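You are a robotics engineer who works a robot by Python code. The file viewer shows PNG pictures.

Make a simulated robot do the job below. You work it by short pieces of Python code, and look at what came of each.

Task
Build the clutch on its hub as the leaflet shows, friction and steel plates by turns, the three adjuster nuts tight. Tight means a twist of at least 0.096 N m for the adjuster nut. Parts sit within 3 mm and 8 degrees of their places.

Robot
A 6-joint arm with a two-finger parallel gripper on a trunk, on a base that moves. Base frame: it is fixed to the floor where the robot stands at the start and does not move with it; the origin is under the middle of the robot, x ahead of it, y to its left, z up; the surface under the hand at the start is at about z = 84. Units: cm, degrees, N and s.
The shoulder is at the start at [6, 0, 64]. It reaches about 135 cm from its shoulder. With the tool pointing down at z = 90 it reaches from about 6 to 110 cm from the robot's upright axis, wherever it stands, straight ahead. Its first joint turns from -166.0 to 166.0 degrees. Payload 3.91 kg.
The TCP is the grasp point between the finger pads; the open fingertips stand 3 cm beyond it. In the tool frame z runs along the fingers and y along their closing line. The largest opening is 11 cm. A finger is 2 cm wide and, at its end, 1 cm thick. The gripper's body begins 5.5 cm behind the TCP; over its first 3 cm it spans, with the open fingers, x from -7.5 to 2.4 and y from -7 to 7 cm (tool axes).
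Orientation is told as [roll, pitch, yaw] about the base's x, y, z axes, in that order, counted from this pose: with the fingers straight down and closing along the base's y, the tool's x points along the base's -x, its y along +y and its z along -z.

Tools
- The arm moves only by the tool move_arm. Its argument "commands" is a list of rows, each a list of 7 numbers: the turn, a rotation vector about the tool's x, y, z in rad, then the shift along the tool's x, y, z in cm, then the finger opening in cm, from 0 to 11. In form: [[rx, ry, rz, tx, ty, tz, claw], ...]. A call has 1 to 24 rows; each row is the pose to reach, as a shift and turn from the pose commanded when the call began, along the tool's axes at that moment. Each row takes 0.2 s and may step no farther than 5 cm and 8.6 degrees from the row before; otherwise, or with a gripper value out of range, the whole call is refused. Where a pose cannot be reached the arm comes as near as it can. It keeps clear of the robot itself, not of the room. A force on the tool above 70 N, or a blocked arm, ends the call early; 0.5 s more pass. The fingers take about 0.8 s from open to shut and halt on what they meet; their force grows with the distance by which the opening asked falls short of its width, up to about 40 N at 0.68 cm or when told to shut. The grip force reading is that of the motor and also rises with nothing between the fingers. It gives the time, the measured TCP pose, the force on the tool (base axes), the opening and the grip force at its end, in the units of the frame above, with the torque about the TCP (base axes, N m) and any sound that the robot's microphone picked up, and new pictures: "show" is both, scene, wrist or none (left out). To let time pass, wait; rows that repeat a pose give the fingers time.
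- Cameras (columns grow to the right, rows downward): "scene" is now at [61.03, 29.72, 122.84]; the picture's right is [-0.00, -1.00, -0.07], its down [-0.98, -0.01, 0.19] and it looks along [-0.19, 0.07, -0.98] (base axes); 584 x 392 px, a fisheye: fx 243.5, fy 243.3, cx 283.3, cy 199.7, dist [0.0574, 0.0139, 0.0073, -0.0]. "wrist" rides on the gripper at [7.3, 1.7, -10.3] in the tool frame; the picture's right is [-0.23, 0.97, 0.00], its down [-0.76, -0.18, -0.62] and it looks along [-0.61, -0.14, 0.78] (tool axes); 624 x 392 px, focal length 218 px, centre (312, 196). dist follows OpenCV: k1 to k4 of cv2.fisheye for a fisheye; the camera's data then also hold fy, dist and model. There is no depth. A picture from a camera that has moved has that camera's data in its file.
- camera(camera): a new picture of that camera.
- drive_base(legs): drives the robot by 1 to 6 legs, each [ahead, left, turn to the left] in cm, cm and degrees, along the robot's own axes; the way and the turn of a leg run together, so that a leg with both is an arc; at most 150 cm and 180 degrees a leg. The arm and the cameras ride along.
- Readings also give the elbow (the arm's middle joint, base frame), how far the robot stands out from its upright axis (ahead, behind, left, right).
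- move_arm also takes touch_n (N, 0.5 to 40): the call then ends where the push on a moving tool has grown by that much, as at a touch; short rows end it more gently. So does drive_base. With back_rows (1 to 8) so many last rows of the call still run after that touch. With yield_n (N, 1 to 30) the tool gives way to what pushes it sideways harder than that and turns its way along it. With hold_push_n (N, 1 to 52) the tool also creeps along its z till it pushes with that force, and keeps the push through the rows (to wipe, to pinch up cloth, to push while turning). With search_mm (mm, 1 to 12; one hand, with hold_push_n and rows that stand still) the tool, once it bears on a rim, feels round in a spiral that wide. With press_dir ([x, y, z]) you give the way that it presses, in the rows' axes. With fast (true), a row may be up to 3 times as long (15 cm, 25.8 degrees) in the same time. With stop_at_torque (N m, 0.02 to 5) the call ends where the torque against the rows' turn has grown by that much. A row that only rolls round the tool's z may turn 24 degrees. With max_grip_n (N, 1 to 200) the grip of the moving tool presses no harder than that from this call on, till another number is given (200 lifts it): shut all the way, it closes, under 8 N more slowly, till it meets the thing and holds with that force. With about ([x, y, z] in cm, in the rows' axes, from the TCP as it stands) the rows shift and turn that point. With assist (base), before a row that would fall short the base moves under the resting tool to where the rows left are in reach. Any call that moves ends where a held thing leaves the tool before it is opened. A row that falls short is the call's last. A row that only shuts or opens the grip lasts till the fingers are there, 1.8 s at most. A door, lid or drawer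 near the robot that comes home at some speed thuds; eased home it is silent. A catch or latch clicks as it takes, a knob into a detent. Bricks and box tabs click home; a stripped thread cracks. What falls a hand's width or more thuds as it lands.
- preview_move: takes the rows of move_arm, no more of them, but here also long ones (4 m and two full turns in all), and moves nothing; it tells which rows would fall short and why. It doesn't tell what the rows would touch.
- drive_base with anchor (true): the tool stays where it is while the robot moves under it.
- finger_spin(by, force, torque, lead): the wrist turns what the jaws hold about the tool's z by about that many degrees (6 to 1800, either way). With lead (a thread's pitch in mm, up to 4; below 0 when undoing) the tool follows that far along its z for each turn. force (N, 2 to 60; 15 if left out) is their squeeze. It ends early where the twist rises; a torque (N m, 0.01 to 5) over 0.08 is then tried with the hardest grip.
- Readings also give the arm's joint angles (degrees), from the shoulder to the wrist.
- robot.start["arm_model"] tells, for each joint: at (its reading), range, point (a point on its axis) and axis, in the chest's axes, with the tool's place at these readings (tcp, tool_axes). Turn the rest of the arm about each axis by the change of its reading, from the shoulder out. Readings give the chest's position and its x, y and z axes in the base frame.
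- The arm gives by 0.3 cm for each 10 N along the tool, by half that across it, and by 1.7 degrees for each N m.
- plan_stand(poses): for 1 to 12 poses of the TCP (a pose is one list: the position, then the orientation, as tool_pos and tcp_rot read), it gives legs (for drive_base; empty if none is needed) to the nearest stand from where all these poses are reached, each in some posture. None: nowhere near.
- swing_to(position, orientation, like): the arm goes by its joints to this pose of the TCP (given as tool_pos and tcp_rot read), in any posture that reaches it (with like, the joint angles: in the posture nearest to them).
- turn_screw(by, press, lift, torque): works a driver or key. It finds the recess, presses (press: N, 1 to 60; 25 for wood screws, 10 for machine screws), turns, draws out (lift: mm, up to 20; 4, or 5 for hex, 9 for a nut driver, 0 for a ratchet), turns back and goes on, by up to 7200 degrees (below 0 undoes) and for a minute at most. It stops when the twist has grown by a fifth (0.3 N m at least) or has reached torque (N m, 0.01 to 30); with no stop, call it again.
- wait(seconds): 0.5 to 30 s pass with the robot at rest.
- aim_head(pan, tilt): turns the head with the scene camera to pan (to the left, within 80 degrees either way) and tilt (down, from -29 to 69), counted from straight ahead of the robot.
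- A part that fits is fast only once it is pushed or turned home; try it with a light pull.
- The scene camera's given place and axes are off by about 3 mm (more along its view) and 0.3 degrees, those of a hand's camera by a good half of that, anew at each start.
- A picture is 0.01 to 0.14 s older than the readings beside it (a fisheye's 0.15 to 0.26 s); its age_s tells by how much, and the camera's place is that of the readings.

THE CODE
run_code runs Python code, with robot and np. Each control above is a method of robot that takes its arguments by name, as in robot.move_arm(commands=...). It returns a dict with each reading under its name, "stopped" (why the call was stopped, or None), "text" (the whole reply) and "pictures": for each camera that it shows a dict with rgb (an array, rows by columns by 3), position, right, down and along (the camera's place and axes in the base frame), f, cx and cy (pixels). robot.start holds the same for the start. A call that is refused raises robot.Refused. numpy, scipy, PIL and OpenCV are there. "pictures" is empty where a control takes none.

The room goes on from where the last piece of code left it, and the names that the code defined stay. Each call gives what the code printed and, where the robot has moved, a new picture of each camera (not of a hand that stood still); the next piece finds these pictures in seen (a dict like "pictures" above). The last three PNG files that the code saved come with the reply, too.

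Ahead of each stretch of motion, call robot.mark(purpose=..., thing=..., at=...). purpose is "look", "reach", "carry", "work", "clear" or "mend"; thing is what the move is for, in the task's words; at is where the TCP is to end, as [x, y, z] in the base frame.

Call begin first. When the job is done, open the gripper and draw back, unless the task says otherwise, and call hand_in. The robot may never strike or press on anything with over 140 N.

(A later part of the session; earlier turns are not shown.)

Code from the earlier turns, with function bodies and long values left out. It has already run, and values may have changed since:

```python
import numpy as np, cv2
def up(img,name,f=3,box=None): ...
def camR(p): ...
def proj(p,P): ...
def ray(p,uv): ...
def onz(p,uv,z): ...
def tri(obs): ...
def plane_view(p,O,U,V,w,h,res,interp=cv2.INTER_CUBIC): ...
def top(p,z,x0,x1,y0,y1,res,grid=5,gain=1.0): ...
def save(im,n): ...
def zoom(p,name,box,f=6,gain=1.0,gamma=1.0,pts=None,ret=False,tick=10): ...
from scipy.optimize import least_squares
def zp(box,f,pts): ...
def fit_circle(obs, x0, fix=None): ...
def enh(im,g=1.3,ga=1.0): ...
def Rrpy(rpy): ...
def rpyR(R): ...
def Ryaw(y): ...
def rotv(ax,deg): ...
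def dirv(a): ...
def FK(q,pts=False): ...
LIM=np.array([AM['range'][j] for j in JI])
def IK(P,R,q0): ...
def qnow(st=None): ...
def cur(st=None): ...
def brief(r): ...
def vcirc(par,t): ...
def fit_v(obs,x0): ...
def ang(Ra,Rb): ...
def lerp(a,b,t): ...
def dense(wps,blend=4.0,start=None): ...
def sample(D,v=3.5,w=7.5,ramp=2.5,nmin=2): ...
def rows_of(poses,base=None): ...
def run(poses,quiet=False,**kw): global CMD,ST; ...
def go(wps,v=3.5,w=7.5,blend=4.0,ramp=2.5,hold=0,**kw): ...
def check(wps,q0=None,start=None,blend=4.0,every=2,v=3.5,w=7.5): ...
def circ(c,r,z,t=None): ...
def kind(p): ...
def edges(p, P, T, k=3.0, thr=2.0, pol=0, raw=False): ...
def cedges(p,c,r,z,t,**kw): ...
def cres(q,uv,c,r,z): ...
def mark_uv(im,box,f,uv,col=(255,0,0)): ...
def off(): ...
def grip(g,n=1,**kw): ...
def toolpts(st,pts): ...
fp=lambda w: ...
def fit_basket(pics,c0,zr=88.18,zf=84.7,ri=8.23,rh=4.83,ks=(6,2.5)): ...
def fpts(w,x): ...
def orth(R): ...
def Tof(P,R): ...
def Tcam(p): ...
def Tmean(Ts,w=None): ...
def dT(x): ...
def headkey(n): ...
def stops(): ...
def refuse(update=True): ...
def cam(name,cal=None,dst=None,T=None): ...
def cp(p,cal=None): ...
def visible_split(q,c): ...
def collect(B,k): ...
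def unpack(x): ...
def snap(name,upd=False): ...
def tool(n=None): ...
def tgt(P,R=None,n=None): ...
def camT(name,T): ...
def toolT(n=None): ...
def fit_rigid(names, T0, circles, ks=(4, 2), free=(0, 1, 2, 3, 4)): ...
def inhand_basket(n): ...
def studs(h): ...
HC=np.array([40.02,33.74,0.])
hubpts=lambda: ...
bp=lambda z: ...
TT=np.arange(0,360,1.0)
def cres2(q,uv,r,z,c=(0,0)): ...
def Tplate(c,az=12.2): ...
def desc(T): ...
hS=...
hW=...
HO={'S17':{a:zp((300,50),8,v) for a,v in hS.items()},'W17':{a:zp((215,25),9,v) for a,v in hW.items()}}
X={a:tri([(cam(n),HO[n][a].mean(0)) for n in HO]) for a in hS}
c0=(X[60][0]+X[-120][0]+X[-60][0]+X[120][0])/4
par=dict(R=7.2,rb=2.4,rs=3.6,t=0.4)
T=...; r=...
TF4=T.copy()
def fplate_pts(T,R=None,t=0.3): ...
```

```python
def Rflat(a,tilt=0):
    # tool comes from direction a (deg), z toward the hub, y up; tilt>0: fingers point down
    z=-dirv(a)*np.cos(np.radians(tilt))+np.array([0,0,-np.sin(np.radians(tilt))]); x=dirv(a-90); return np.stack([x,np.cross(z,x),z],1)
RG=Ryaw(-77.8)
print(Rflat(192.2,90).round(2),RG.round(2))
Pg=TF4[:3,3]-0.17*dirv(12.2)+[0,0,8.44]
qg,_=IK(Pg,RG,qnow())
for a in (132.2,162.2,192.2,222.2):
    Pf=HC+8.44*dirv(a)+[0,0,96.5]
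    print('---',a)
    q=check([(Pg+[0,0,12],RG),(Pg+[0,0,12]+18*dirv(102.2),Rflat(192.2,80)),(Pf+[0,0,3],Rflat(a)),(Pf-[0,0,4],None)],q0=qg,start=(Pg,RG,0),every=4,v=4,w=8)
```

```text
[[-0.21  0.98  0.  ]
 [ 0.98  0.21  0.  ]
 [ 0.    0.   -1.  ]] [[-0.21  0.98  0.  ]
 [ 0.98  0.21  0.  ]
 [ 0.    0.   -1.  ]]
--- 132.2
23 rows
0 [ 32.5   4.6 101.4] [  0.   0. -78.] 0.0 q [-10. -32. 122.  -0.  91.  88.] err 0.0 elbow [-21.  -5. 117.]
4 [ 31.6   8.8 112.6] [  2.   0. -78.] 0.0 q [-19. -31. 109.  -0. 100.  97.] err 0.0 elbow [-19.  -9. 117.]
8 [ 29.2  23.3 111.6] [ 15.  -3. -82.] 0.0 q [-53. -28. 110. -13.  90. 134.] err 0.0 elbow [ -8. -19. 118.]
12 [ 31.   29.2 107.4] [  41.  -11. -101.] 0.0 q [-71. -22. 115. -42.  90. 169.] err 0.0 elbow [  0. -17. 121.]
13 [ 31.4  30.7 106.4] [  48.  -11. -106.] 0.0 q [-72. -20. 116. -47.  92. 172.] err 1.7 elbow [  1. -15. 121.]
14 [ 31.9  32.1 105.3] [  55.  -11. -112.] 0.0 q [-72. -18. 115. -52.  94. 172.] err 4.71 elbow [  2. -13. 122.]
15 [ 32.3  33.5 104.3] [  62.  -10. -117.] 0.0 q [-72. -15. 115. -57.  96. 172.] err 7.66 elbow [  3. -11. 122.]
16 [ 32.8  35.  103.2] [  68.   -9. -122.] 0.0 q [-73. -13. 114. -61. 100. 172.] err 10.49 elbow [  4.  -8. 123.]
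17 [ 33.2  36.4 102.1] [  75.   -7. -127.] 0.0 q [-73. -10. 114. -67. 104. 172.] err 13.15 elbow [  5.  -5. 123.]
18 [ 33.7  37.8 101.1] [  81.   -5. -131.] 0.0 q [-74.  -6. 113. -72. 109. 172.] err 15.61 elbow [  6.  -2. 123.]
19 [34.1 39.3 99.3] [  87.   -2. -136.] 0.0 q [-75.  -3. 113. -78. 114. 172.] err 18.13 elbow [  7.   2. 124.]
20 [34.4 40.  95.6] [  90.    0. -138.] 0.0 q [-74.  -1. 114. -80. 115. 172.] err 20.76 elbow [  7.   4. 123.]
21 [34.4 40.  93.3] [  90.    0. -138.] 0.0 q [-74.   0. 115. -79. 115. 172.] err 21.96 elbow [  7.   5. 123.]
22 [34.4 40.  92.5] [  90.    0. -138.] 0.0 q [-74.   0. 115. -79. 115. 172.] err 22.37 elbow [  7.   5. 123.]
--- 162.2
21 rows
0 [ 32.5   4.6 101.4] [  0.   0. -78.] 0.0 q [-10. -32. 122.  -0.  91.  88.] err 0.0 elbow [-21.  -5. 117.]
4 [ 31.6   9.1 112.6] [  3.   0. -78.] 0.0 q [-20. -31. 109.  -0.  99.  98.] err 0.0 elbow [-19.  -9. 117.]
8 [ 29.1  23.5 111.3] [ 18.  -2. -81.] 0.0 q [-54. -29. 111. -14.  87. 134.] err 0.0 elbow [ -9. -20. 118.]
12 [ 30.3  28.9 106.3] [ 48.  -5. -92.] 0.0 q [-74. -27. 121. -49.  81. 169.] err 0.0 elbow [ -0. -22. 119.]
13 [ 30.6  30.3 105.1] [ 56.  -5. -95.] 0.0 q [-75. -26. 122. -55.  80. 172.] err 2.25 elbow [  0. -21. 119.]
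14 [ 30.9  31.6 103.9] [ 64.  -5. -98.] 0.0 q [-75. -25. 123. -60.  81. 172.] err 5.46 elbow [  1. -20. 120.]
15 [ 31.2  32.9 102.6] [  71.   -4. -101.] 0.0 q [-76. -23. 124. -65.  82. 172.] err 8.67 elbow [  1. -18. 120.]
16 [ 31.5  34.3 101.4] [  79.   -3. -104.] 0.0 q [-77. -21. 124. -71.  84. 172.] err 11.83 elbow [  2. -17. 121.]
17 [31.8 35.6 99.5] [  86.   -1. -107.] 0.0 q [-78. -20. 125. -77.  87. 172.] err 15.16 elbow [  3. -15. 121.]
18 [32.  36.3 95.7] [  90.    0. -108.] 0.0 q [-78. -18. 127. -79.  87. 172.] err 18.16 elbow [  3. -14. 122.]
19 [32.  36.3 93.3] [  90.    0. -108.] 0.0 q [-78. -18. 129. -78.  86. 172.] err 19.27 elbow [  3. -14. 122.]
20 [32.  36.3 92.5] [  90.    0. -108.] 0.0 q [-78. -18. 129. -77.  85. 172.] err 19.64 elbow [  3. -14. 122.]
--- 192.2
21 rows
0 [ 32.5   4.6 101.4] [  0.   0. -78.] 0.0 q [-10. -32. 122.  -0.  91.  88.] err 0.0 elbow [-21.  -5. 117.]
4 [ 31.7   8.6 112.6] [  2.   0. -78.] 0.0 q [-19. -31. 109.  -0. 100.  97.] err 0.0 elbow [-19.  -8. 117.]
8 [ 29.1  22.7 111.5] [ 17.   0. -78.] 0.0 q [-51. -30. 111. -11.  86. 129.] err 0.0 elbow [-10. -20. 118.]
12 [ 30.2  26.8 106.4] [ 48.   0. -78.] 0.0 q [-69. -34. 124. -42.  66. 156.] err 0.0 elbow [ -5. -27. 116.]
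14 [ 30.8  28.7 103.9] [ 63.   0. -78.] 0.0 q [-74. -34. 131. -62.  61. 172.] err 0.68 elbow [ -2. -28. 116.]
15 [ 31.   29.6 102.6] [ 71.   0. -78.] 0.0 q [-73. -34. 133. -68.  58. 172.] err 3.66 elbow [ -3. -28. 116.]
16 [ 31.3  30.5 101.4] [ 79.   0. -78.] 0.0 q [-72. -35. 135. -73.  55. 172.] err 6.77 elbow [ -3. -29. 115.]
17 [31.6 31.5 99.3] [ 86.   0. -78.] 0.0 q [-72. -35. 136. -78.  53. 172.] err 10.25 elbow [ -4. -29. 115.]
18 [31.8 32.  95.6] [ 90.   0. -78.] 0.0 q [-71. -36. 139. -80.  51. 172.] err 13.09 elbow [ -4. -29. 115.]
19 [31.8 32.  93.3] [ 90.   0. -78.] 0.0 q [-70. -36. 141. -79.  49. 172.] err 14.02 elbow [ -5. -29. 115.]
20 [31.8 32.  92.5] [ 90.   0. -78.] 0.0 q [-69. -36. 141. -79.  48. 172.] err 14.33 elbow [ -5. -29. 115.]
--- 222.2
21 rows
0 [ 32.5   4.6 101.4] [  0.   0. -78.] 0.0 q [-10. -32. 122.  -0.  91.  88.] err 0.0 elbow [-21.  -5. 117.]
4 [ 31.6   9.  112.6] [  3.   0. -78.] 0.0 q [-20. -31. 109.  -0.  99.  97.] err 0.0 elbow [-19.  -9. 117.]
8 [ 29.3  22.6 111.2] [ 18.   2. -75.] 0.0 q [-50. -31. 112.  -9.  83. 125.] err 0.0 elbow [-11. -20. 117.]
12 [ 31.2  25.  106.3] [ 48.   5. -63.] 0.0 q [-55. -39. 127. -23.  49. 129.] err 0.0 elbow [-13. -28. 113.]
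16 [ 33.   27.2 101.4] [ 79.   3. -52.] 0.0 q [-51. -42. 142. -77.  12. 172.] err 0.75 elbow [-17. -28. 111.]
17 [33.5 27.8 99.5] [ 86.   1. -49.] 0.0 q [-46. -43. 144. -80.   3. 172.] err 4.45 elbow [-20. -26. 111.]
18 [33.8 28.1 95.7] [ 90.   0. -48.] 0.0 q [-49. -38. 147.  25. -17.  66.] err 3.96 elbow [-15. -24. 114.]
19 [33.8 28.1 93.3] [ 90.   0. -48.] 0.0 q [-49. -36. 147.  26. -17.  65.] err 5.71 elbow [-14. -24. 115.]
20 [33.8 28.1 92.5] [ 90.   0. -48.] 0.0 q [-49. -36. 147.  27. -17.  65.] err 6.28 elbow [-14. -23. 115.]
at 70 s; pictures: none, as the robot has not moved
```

```python
Z180=np.diag([-1.,-1.,1.])
_Rflat=Rflat
def Rflat(a,tilt=0): return _Rflat(a,tilt)@Z180
RG=Ryaw(102.2); print(ang(RG,Rflat(192.2,90)))
qg,_=IK(Pg,RG,qnow()-[0,0,0,0,0,180])
for a in (162.2,192.2):
    Pf=HC+8.44*dirv(a)+[0,0,96.5]
    print('---',a)
    q=check([(Pg+[0,0,12],RG),(Pg+[0,0,12]+18*dirv(102.2),Rflat(192.2,80)),(Pf+[0,0,3],Rflat(a)),(Pf-[0,0,4],None)],q0=qg,start=(Pg,RG,0),every=4,v=4,w=8)
def fit_fplate(names,T,ks=(4,2.5,1.5),side=0,free=(0,1,2,3,4)):
    # side 0: the face at z=0 is seen; side 1: the face at z=-0.33
    z=-0.33*side
    for k in ks:
        E=[]
        for n in names:
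            q=camT(n,T); sg=1 if q['position'][2]>0 else -1
            E.append((n,7.24,cedges(q,(0,0),7.24,z,np.arange(-100,101,3),k=k,pol=-sg)))
            E.append((n,2.4,cedges(q,(0,0),2.4,z,np.arange(0,360,8),k=k,pol=0)))
        E=[e for e in E if len(e[2])]
        def full(x): y=np.zeros(6); y[list(free)]=x; return y
        def f(x):
            Tx=T@dT(full(x)); cs={n:camT(n,Tx) for n in names}
            return np.concatenate([cres2(cs[n],uv,r,z) for n,r,uv in E])
        r=least_squares(f,np.zeros(len(free)),loss='cauchy',f_scale=0.3*k); T=T@dT(full(r.x))
    return T,np.median(abs(r.fun))
TF={4:TF4}
TF[3],e=fit_fplate(['S17','W17'],Tplate(TF4[:3,3]+3.45*dirv(12.2))); print(desc(TF[3]),e)
pitch=(TF[3][:3,3]-TF4[:3,3])@dirv(12.2); print(pitch)
TF[1],e=fit_fplate(['S17','W17'],Tplate(TF4[:3,3]+3*pitch*dirv(12.2)),side=1); print(desc(TF[1]),e)
TF[2]=Tplate((TF[3][:3,3]+TF[1][:3,3])/2)
pts=[]
for i in (1,2,3):
    pts+=fplate_pts(TF[i]@dT([0,0,-0.33*(i==1),0,0,0]),t=0.33*(-1 if i==1 else 1))
zoom(cam('S17'),'a.png',(190,45,350,255),7,2.0,0.7,pts=pts)
zoom(cam('S17'),'b.png',(35,45,215,265),7,1.6,0.7); zoom(cam('W17'),'c.png',(365,0,545,180),7,1.6,0.7)
```

```text
1.0065156797481774e-14
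--- 162.2
21 rows
0 [ 32.5   4.6 101.4] [  0.   0. 102.] 0.0 q [-10. -32. 122.  -0.  91. -92.] err 0.0 elbow [-21.  -5. 117.]
4 [ 31.6   9.1 112.6] [ -3.   0. 102.] 0.0 q [-20. -31. 109.  -0.  99. -82.] err 0.0 elbow [-19.  -9. 117.]
8 [ 29.1  23.5 111.3] [-18.   2.  99.] 0.0 q [-54. -29. 111. -14.  87. -46.] err 0.0 elbow [ -9. -20. 118.]
12 [ 30.3  28.9 106.3] [-48.   5.  88.] 0.0 q [-74. -27. 121. -49.  81. -11.] err 0.0 elbow [ -0. -22. 119.]
16 [ 31.5  34.3 101.4] [-79.   3.  76.] 0.0 q [-81. -17. 129. -77.  91.  21.] err 0.0 elbow [  4. -12. 122.]
20 [32.  36.3 92.5] [-90.   0.  72.] 0.0 q [-82.  -7. 136. -84.  97.  40.] err 0.0 elbow [  6.  -2. 123.]
--- 192.2
21 rows
0 [ 32.5   4.6 101.4] [  0.   0. 102.] 0.0 q [-10. -32. 122.  -0.  91. -92.] err 0.0 elbow [-21.  -5. 117.]
4 [ 31.7   8.6 112.6] [ -2.   0. 102.] 0.0 q [-19. -31. 109.  -0. 100. -83.] err 0.0 elbow [-19.  -8. 117.]
8 [ 29.1  22.7 111.5] [-17.   0. 102.] 0.0 q [-51. -30. 111. -11.  86. -51.] err 0.0 elbow [-10. -20. 118.]
12 [ 30.2  26.8 106.4] [-48.   0. 102.] 0.0 q [-69. -34. 124. -42.  66. -24.] err 0.0 elbow [ -5. -27. 116.]
16 [ 31.3  30.5 101.4] [-79.   0. 102.] 0.0 q [-78. -31. 138. -85.  64.  14.] err 0.0 elbow [  1. -26. 117.]
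19 [31.8 32.  93.3] [-90.   0. 102.] 0.0 q [ -79.  -24.  147. -103.   71.   36.] err 0.75 elbow [  2. -19. 120.]
20 [31.8 32.  92.5] [-90.   0. 102.] 0.0 q [ -79.  -23.  147. -102.   71.   36.] err 1.21 elbow [  2. -18. 121.]
c [36.13  5.34 92.16] az 12.26 lean -0.06 roll -0.00 0.16885380244765663
3.503262387020716
c [43.    6.83 92.15] az 12.01 lean -0.56 roll 0.00 0.16706608578206283
at 70 s; pictures: a.png, b.png, c.png
```

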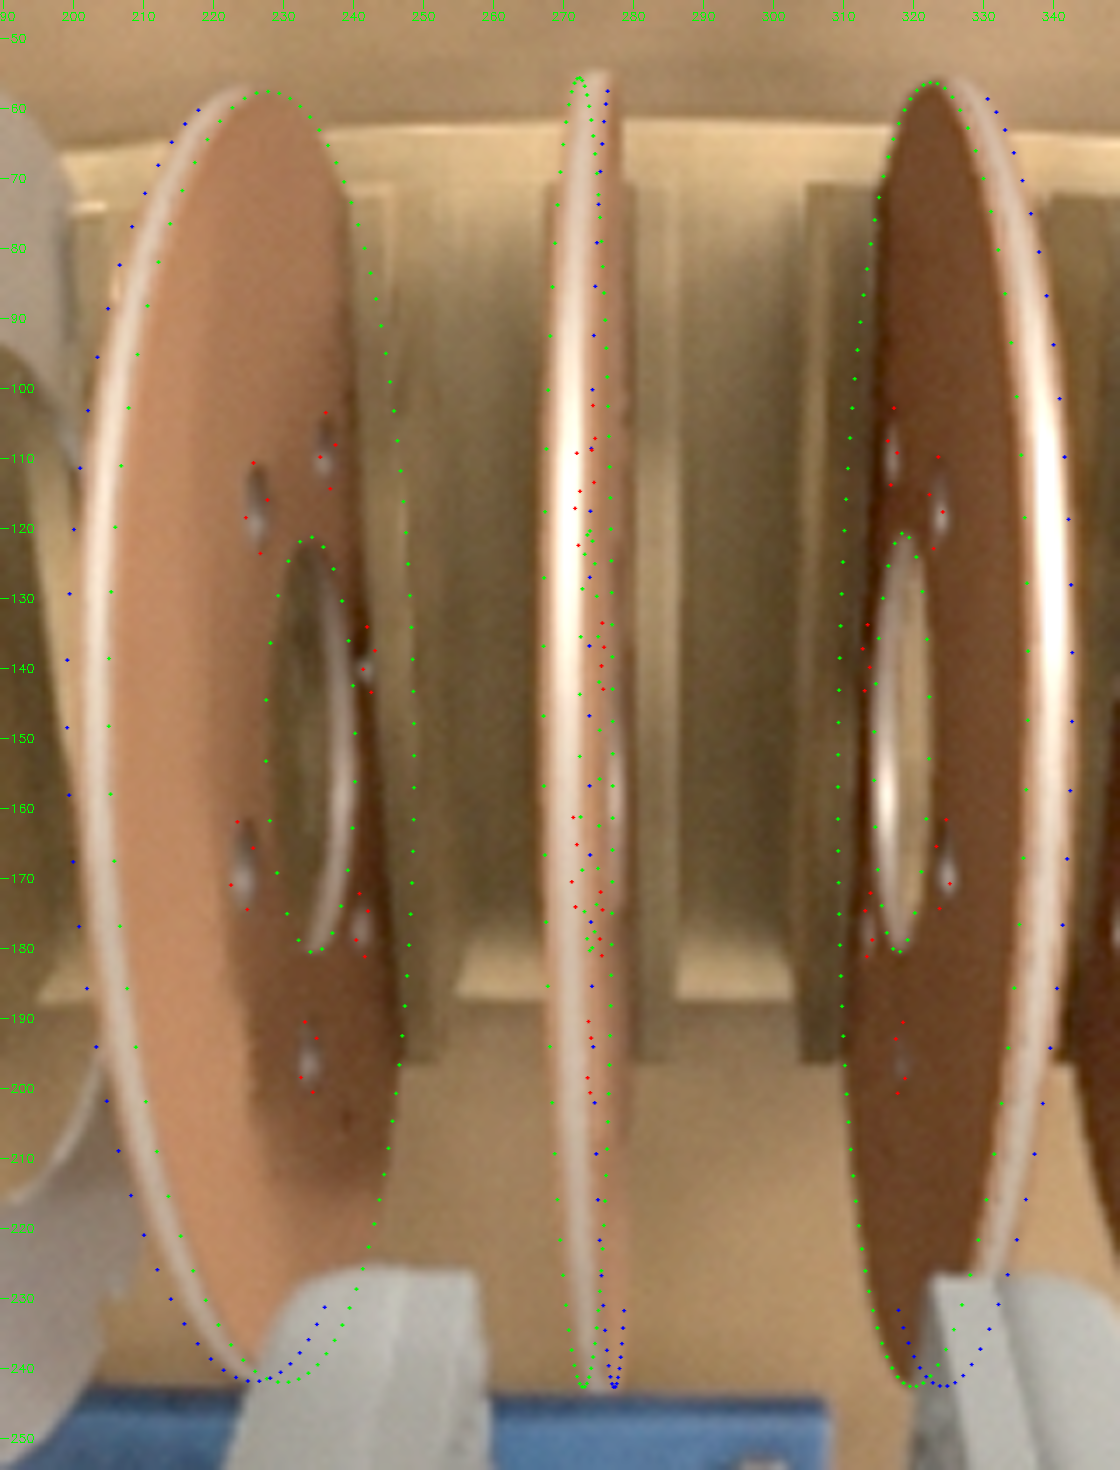

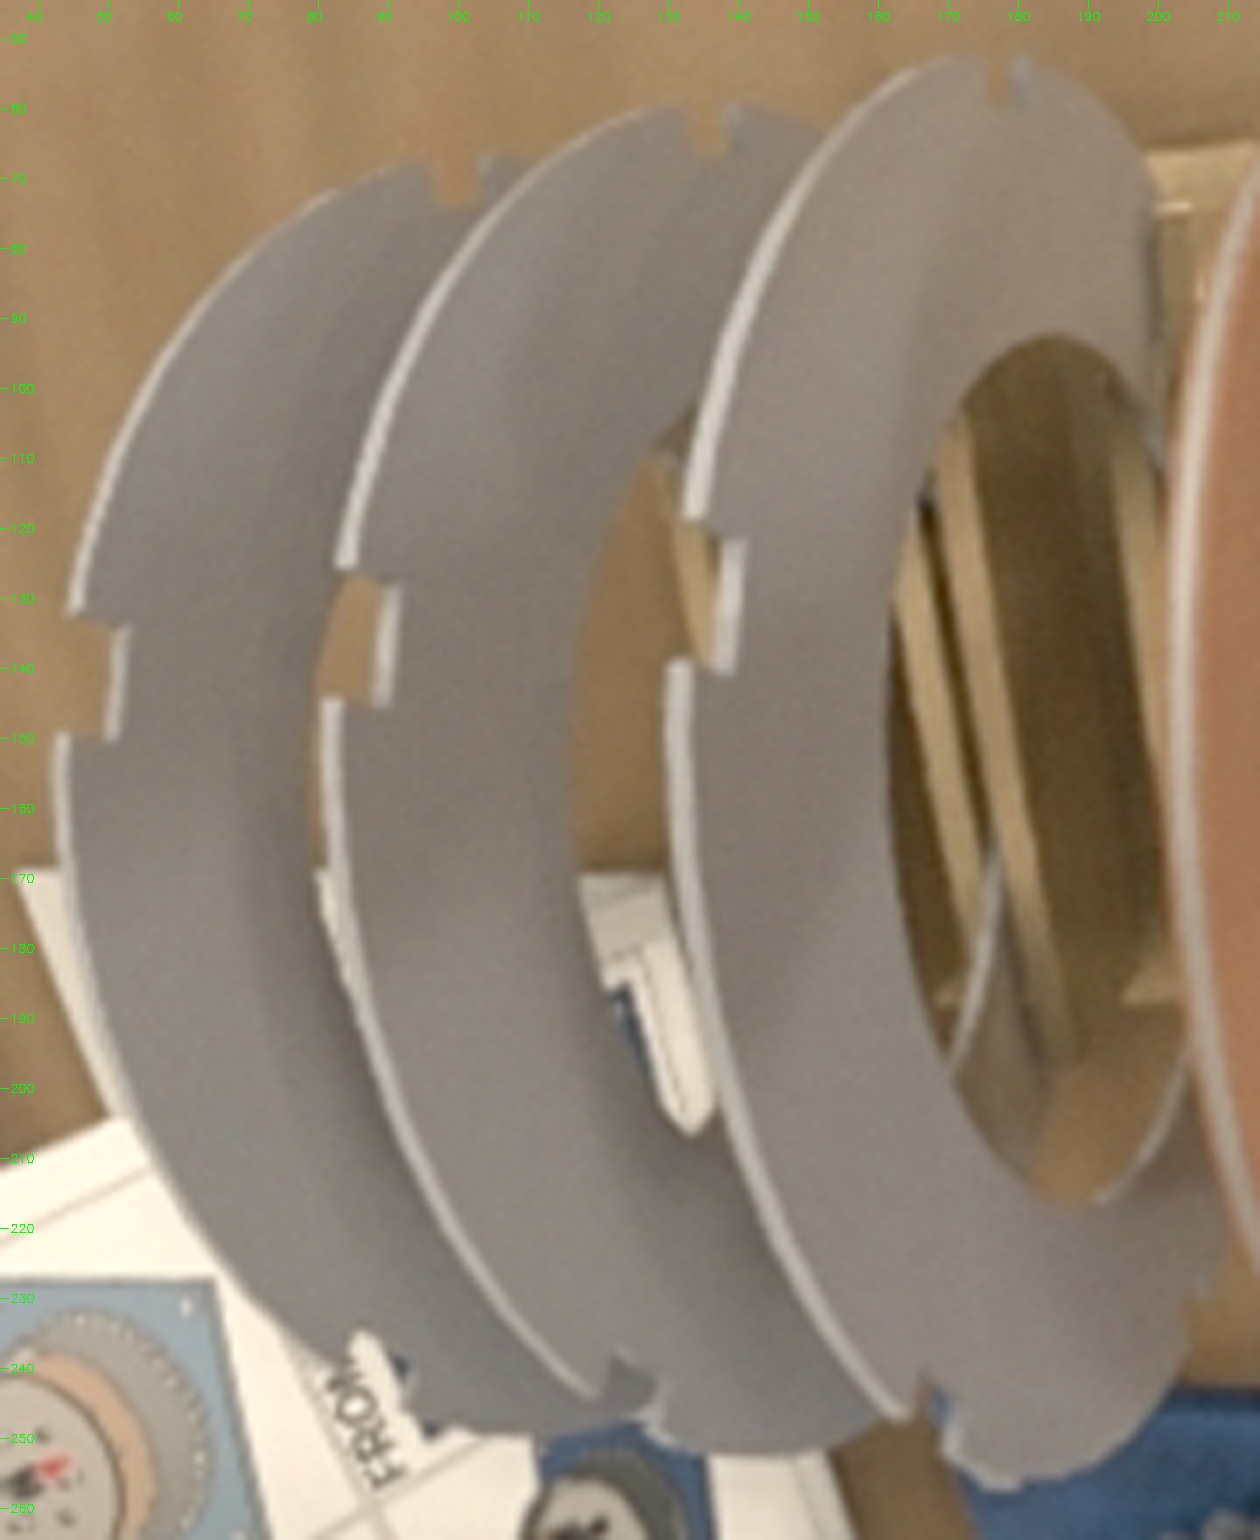

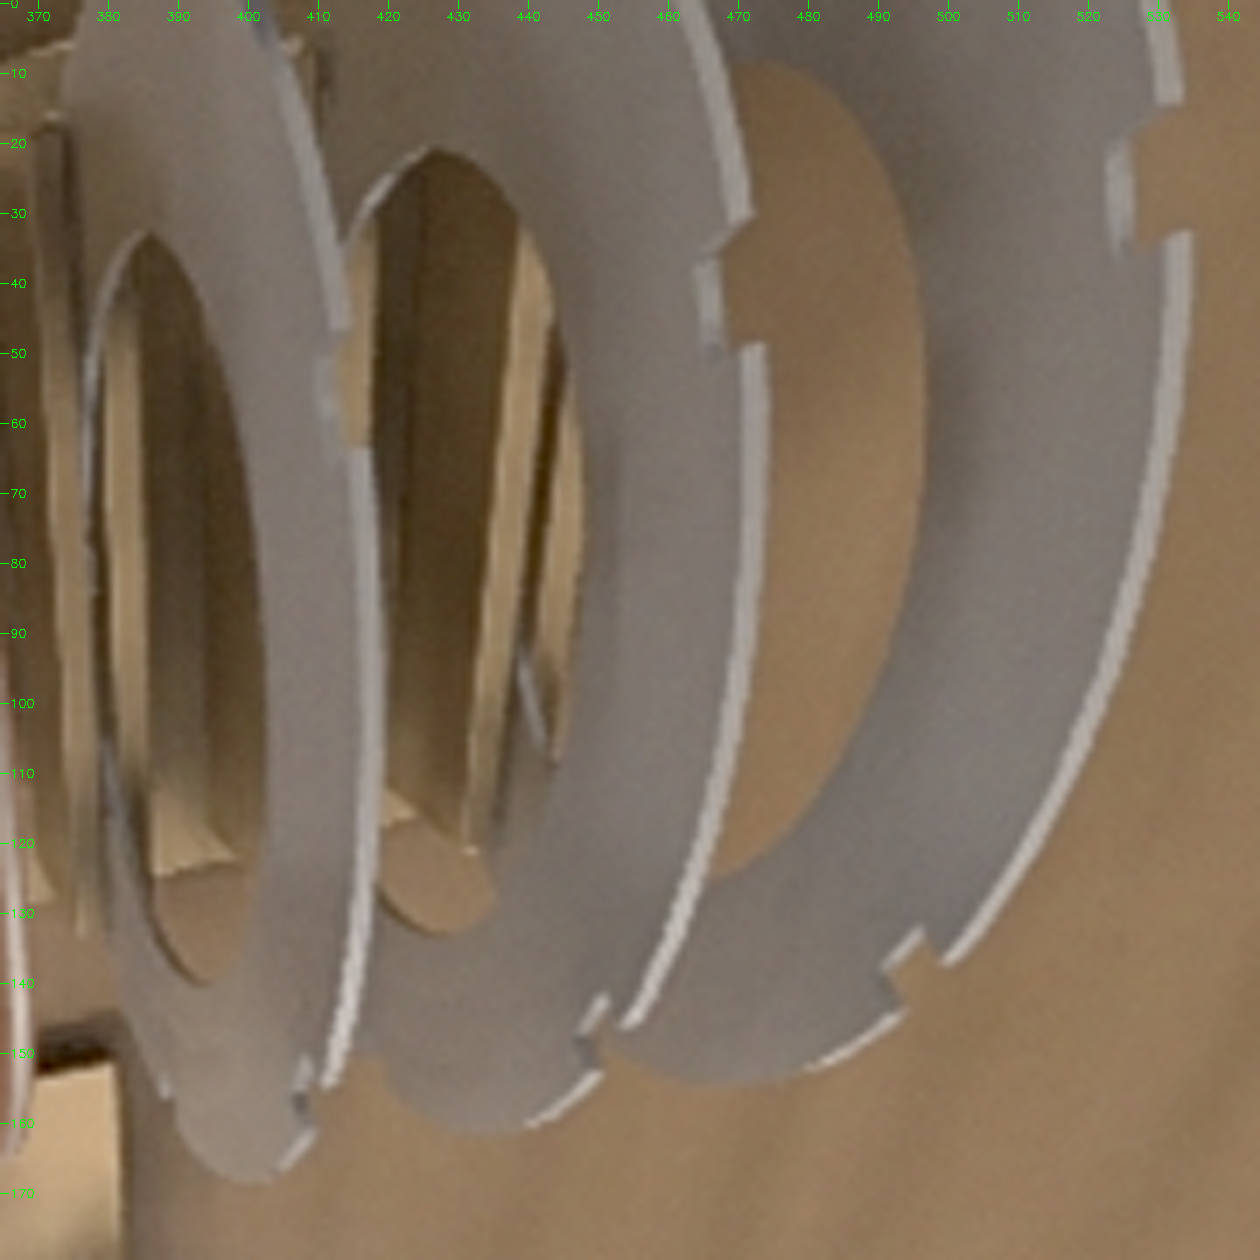

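```python
LIM0=LIM.copy(); LIM=LIM+np.array([[-30,30]])
for a,tl in ((132.2,0),(132.2,4),(162.2,0),(162.2,15),(192.2,0),(192.2,4),(102.2,15)):
    for z in (96.5,92.4):
        q,e=IK(HC+8.44*dirv(a)+[0,0,z],Rflat(a,tl),[-82,-7,136,-84,97,40]); print(a,tl,z,q.round(0),round(e,2))
LIM=LIM0
# steel plates: notch corners (middle of the edge) in both pictures
SN={1:{'S17':[(695,517),(680,660),(735,540),(722,672)],'W17':[(360,450),(338,330),None,(322,360)]},
    2:{'S17':[(346,567),(332,698),(393,587),(382,705)],'W17':[(754,345),(740,215),(712,350),(706,262)]},
    3:{'S17':[(76,613),(62,735),(123,627),(112,740)],'W17':[(1180,233),(1170,103),(1120,245),(1117,145)]}}
for i,d in SN.items():
    X=[tri([(cam('S17'),zp((35,45),7,[a])[0]),(cam('W17'),zp((365,0),7,[b])[0])]) for a,b in zip(d['S17'],d['W17']) if b]
    for x,r in X: print(i,'n %.2f u %.2f z %.2f'%(x@dirv(12.2),x@dirv(102.2),x[2]),r)
print([(round(TF[i][:3,3]@dirv(12.2),2),round(TF[i][:3,3]@dirv(102.2),2)) for i in (4,3,2,1)])
```

```text
132.2 0 96.5 [-75.   4. 119. -70. 117.  38.] 0.0
132.2 0 92.4 [-75.   6. 122. -68. 115.  43.] 0.0
132.2 4 96.5 [-75.   3. 119. -67. 115.  38.] 0.0
132.2 4 92.4 [-75.   5. 121. -66. 113.  43.] 0.0
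162.2 0 96.5 [-82.  -9. 133. -85.  98.  34.] 0.0
162.2 0 92.4 [-82.  -7. 136. -84.  97.  40.] 0.0
162.2 15 96.5 [-81. -12. 129. -73.  90.  29.] 0.0
162.2 15 92.4 [-81. -10. 132. -73.  89.  33.] 0.0
192.2 0 96.5 [ -78.  -26.  145. -102.   69.   32.] 0.0
192.2 0 92.4 [ -78.  -23.  149. -104.   71.   38.] 0.0
192.2 4 96.5 [-78. -27. 144. -98.  67.  28.] 0.0
192.2 4 92.4 [ -78.  -24.  148. -100.   68.   34.] 0.0
102.2 15 96.5 [-66.  11. 104. -45. 126.  48.] 0.0
102.2 15 92.4 [-66.  13. 107. -43. 123.  52.] 0.0
1 n 53.78 u -3.57 z 85.98 [array([17.98,  8.33]), array([14.9 ,  9.22])]
1 n 52.81 u -1.57 z 88.15 [array([21.95, 10.8 ]), array([18.78, 12.71])]
1 n 52.38 u -1.60 z 88.12 [array([19.5 ,  8.43]), array([16.96,  9.8 ])]
2 n 59.48 u -3.54 z 87.52 [array([19.46,  9.4 ]), array([16.22, 13.34])]
2 n 57.92 u -1.67 z 89.79 [array([24.16, 12.59]), array([20.15, 18.79])]
2 n 58.73 u -3.27 z 87.51 [array([18.37,  8.26]), array([15.71, 11.71])]
2 n 57.45 u -1.78 z 89.58 [array([21.28,  9.62]), array([18.5 , 14.38])]
3 n 65.15 u -3.55 z 88.28 [array([19.43,  9.23]), array([16.8, 16.1])]
3 n 62.76 u -1.78 z 90.84 [array([24.55, 12.64]), array([20.39, 22.96])]
3 n 64.22 u -3.33 z 88.26 [array([18.52,  8.27]), array([16.46, 14.39])]
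3 n 62.30 u -1.82 z 90.50 [array([22.14, 10.17]), array([19.52, 18.57])]
[(np.float64(32.94), np.float64(-2.42)), (np.float64(36.44), np.float64(-2.42)), (np.float64(39.96), np.float64(-2.41)), (np.float64(43.47), np.float64(-2.41))]
at 70 s; pictures: none, as the robot has not moved
```

```python
def in_plane(n,box,f,pt,nn):
    q=cam(n); d=ray(q,zp(box,f,[pt])[0]); o=q['position']; N=dirv(12.2); X=o+d*(nn-o@N)/(d@N); return X
for i,nn in ((1,46.82),(2,50.32),(3,53.82)):
    for n,box in (('S17',(35,45)),('W17',(365,0))):
        for pt in SN[i][n]:
            if pt:
                X=in_plane(n,box,7,pt,nn); u=-(X@dirv(102.2)+2.41); v=X[2]-92.7
                print(i,n,'r %.2f a %.1f'%(np.hypot(u,v),np.degrees(np.arctan2(u,v))),end=' | ')
        print()
sp=dict(R=7.8,ri=4.7)
TS={}
for i,nn in ((1,46.82),(2,50.32),(3,53.82)):
    T=Tplate(nn*dirv(12.2)-2.41*dirv(102.2)+[0,0,92.7]); x=np.array([7.8,4.7])
    for k in (4,2.5,1.5):
        E=[]
        for n in ('S17','W17'):
            q=camT(n,T)
            E.append((n,0,0.1,cedges(q,(0,0),x[0],0.1,np.r_[-52:-36:2,-22:23:2,38:60:2],k=k,pol=1)))
            E.append((n,0,-0.1,cedges(q,(0,0),x[0],-0.1,np.r_[-52:-36:2,-22:23:2,38:60:2],k=k,pol=-1)))
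            E.append((n,1,-0.1,cedges(q,(0,0),x[1],-0.1,np.arange(-95,96,5),k=k)))
        def f(y):
            Tx=T@dT(np.r_[y[:5],0]); cs={n:camT(n,Tx) for n in ('S17','W17')}
            return np.concatenate([cres2(cs[n],uv,y[5+j],z) for n,j,z,uv in E if len(uv)])
        r=least_squares(f,np.r_[np.zeros(5),x],loss='cauchy',f_scale=0.3*k); T=T@dT(np.r_[r.x[:5],0]); x=r.x[5:]
    TS[i]=T; print(i,desc(T),x.round(2),np.median(abs(r.fun)).round(2),round(T[:3,3]@dirv(12.2),2),round(T[:3,3]@dirv(102.2),2))
```

```text
1 S17 r 7.96 a 33.7 | 1 S17 r 7.98 a 25.9 | 1 S17 r 7.40 a 33.9 | 1 S17 r 7.43 a 25.8 | 
1 W17 r 8.05 a -25.5 | 1 W17 r 7.89 a -33.8 | 1 W17 r 7.39 a -33.7 | 
2 S17 r 7.98 a 33.5 | 2 S17 r 8.00 a 25.8 | 2 S17 r 7.42 a 33.6 | 2 S17 r 7.42 a 25.9 | 
2 W17 r 8.02 a -25.6 | 2 W17 r 7.99 a -33.7 | 2 W17 r 7.38 a -27.2 | 2 W17 r 7.42 a -33.2 | 
3 S17 r 7.96 a 33.5 | 3 S17 r 7.99 a 25.6 | 3 S17 r 7.42 a 33.7 | 3 S17 r 7.43 a 25.7 | 
3 W17 r 8.02 a -25.7 | 3 W17 r 7.99 a -33.4 | 3 W17 r 7.38 a -27.1 | 3 W17 r 7.42 a -33.5 | 
1 c [46.23  7.54 93.  ] az 12.23 lean 1.34 roll 0.00 [7.74 4.95] 0.16 46.78 -2.4
2 c [49.68  8.33 93.  ] az 12.69 lean 1.74 roll 0.01 [7.76 4.9 ] 0.16 50.32 -2.36
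3 c [53.06  9.05 93.13] az 12.18 lean 2.08 roll 0.01 [7.72 4.87] 0.17 53.78 -2.37
at 70 s; pictures: none, as the robot has not moved
```

```python
GA=-15.0
def grasp_pose(T,rr,zmid,ga=GA):
    g=T[:3,:3]@dirv(ga); n=T[:3,2]; z=-g; y=-n
    return T[:3,3]+zmid*n+rr*g,np.stack([np.cross(y,z),y,z],1)
Pg,Rg=grasp_pose(Tplate(TF[4][:3,3]),8.47,-0.15); print(Pg,rpyR(Rg))
Ppre=Pg+[0,0,3.8]
wp=[([35.5,6.2,107.5],Ryaw(12),2.0),(Ppre+[0,0,1.5],Rg@rotv([0,0,1],8),1.8),(Ppre,Rg,1.8)]
q=check(wp,every=4,w=8.4,blend=[4,2])
robot.mark(purpose='reach',thing='friction plate',at=Pg.round(1).tolist())
go(wp,w=8.4,blend=[4,2],ramp=1.5); snap('18',True)
for n in ('S18','W18'):
    pts=[]
    for i in (1,2,3,4): pts+=fplate_pts(TF[i],t=0.3)
    zoom(cam(n),n+'.png',(200,0,480,260) if n[0]=='S' else (180,0,440,240),5,2.0,0.7,pts=pts)
```

```text
[ 32.09951721   6.70549372 100.35736014] [  0.   15.  102.2]
24 rows
0 [ 38.4   5.5 106.5] [  0.   0. -76.] 2.2 q [-10. -26. 113.  -0.  93.  86.] err 0.0 elbow [-15.  -4. 119.]
4 [ 37.4   5.7 106.9] [  0.   0. -46.] 2.1 q [-10. -27. 113.  -0.  94.  56.] err 0.0 elbow [-16.  -4. 119.]
8 [ 36.3   6.  107.2] [  0.   0. -13.] 2.1 q [-11. -28. 113.  -0.  95.  24.] err 0.0 elbow [-17.  -5. 119.]
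12 [ 35.1   6.3 107.3] [-1.  1. 21.] 2.0 q [-13. -28. 113.  -1.  96.  -8.] err 0.0 elbow [-17.  -5. 118.]
16 [ 33.8   6.5 106.6] [-4.  7. 54.] 1.9 q [-18. -29. 115.  -7.  98. -36.] err 0.0 elbow [-17.  -8. 118.]
20 [ 32.4   6.7 105.8] [-3. 14. 87.] 1.8 q [-24. -31. 117. -14.  97. -64.] err 0.0 elbow [-18. -11. 117.]
23 [ 32.1   6.7 104.2] [ -0.  15. 102.] 1.8 q [-25. -31. 119. -15.  96. -78.] err 0.0 elbow [-18. -12. 117.]
t 74.8 pos [32.06, 6.91, 104.23] rot [0.1, 15.3, 102.1] F [0.3, 0.8, 0.1] T [0.0, 0.01, 0.0] w 1.94 gf 0.0 q [-26.1, -31.2, 0.0, 118.7, -14.9, 96.2, -77.0]  
  >> joints allow a turn about the tool's z of: [250.0, -90.0]
at 75 s; pictures: scene, wrist, S18.png, W18.png
```

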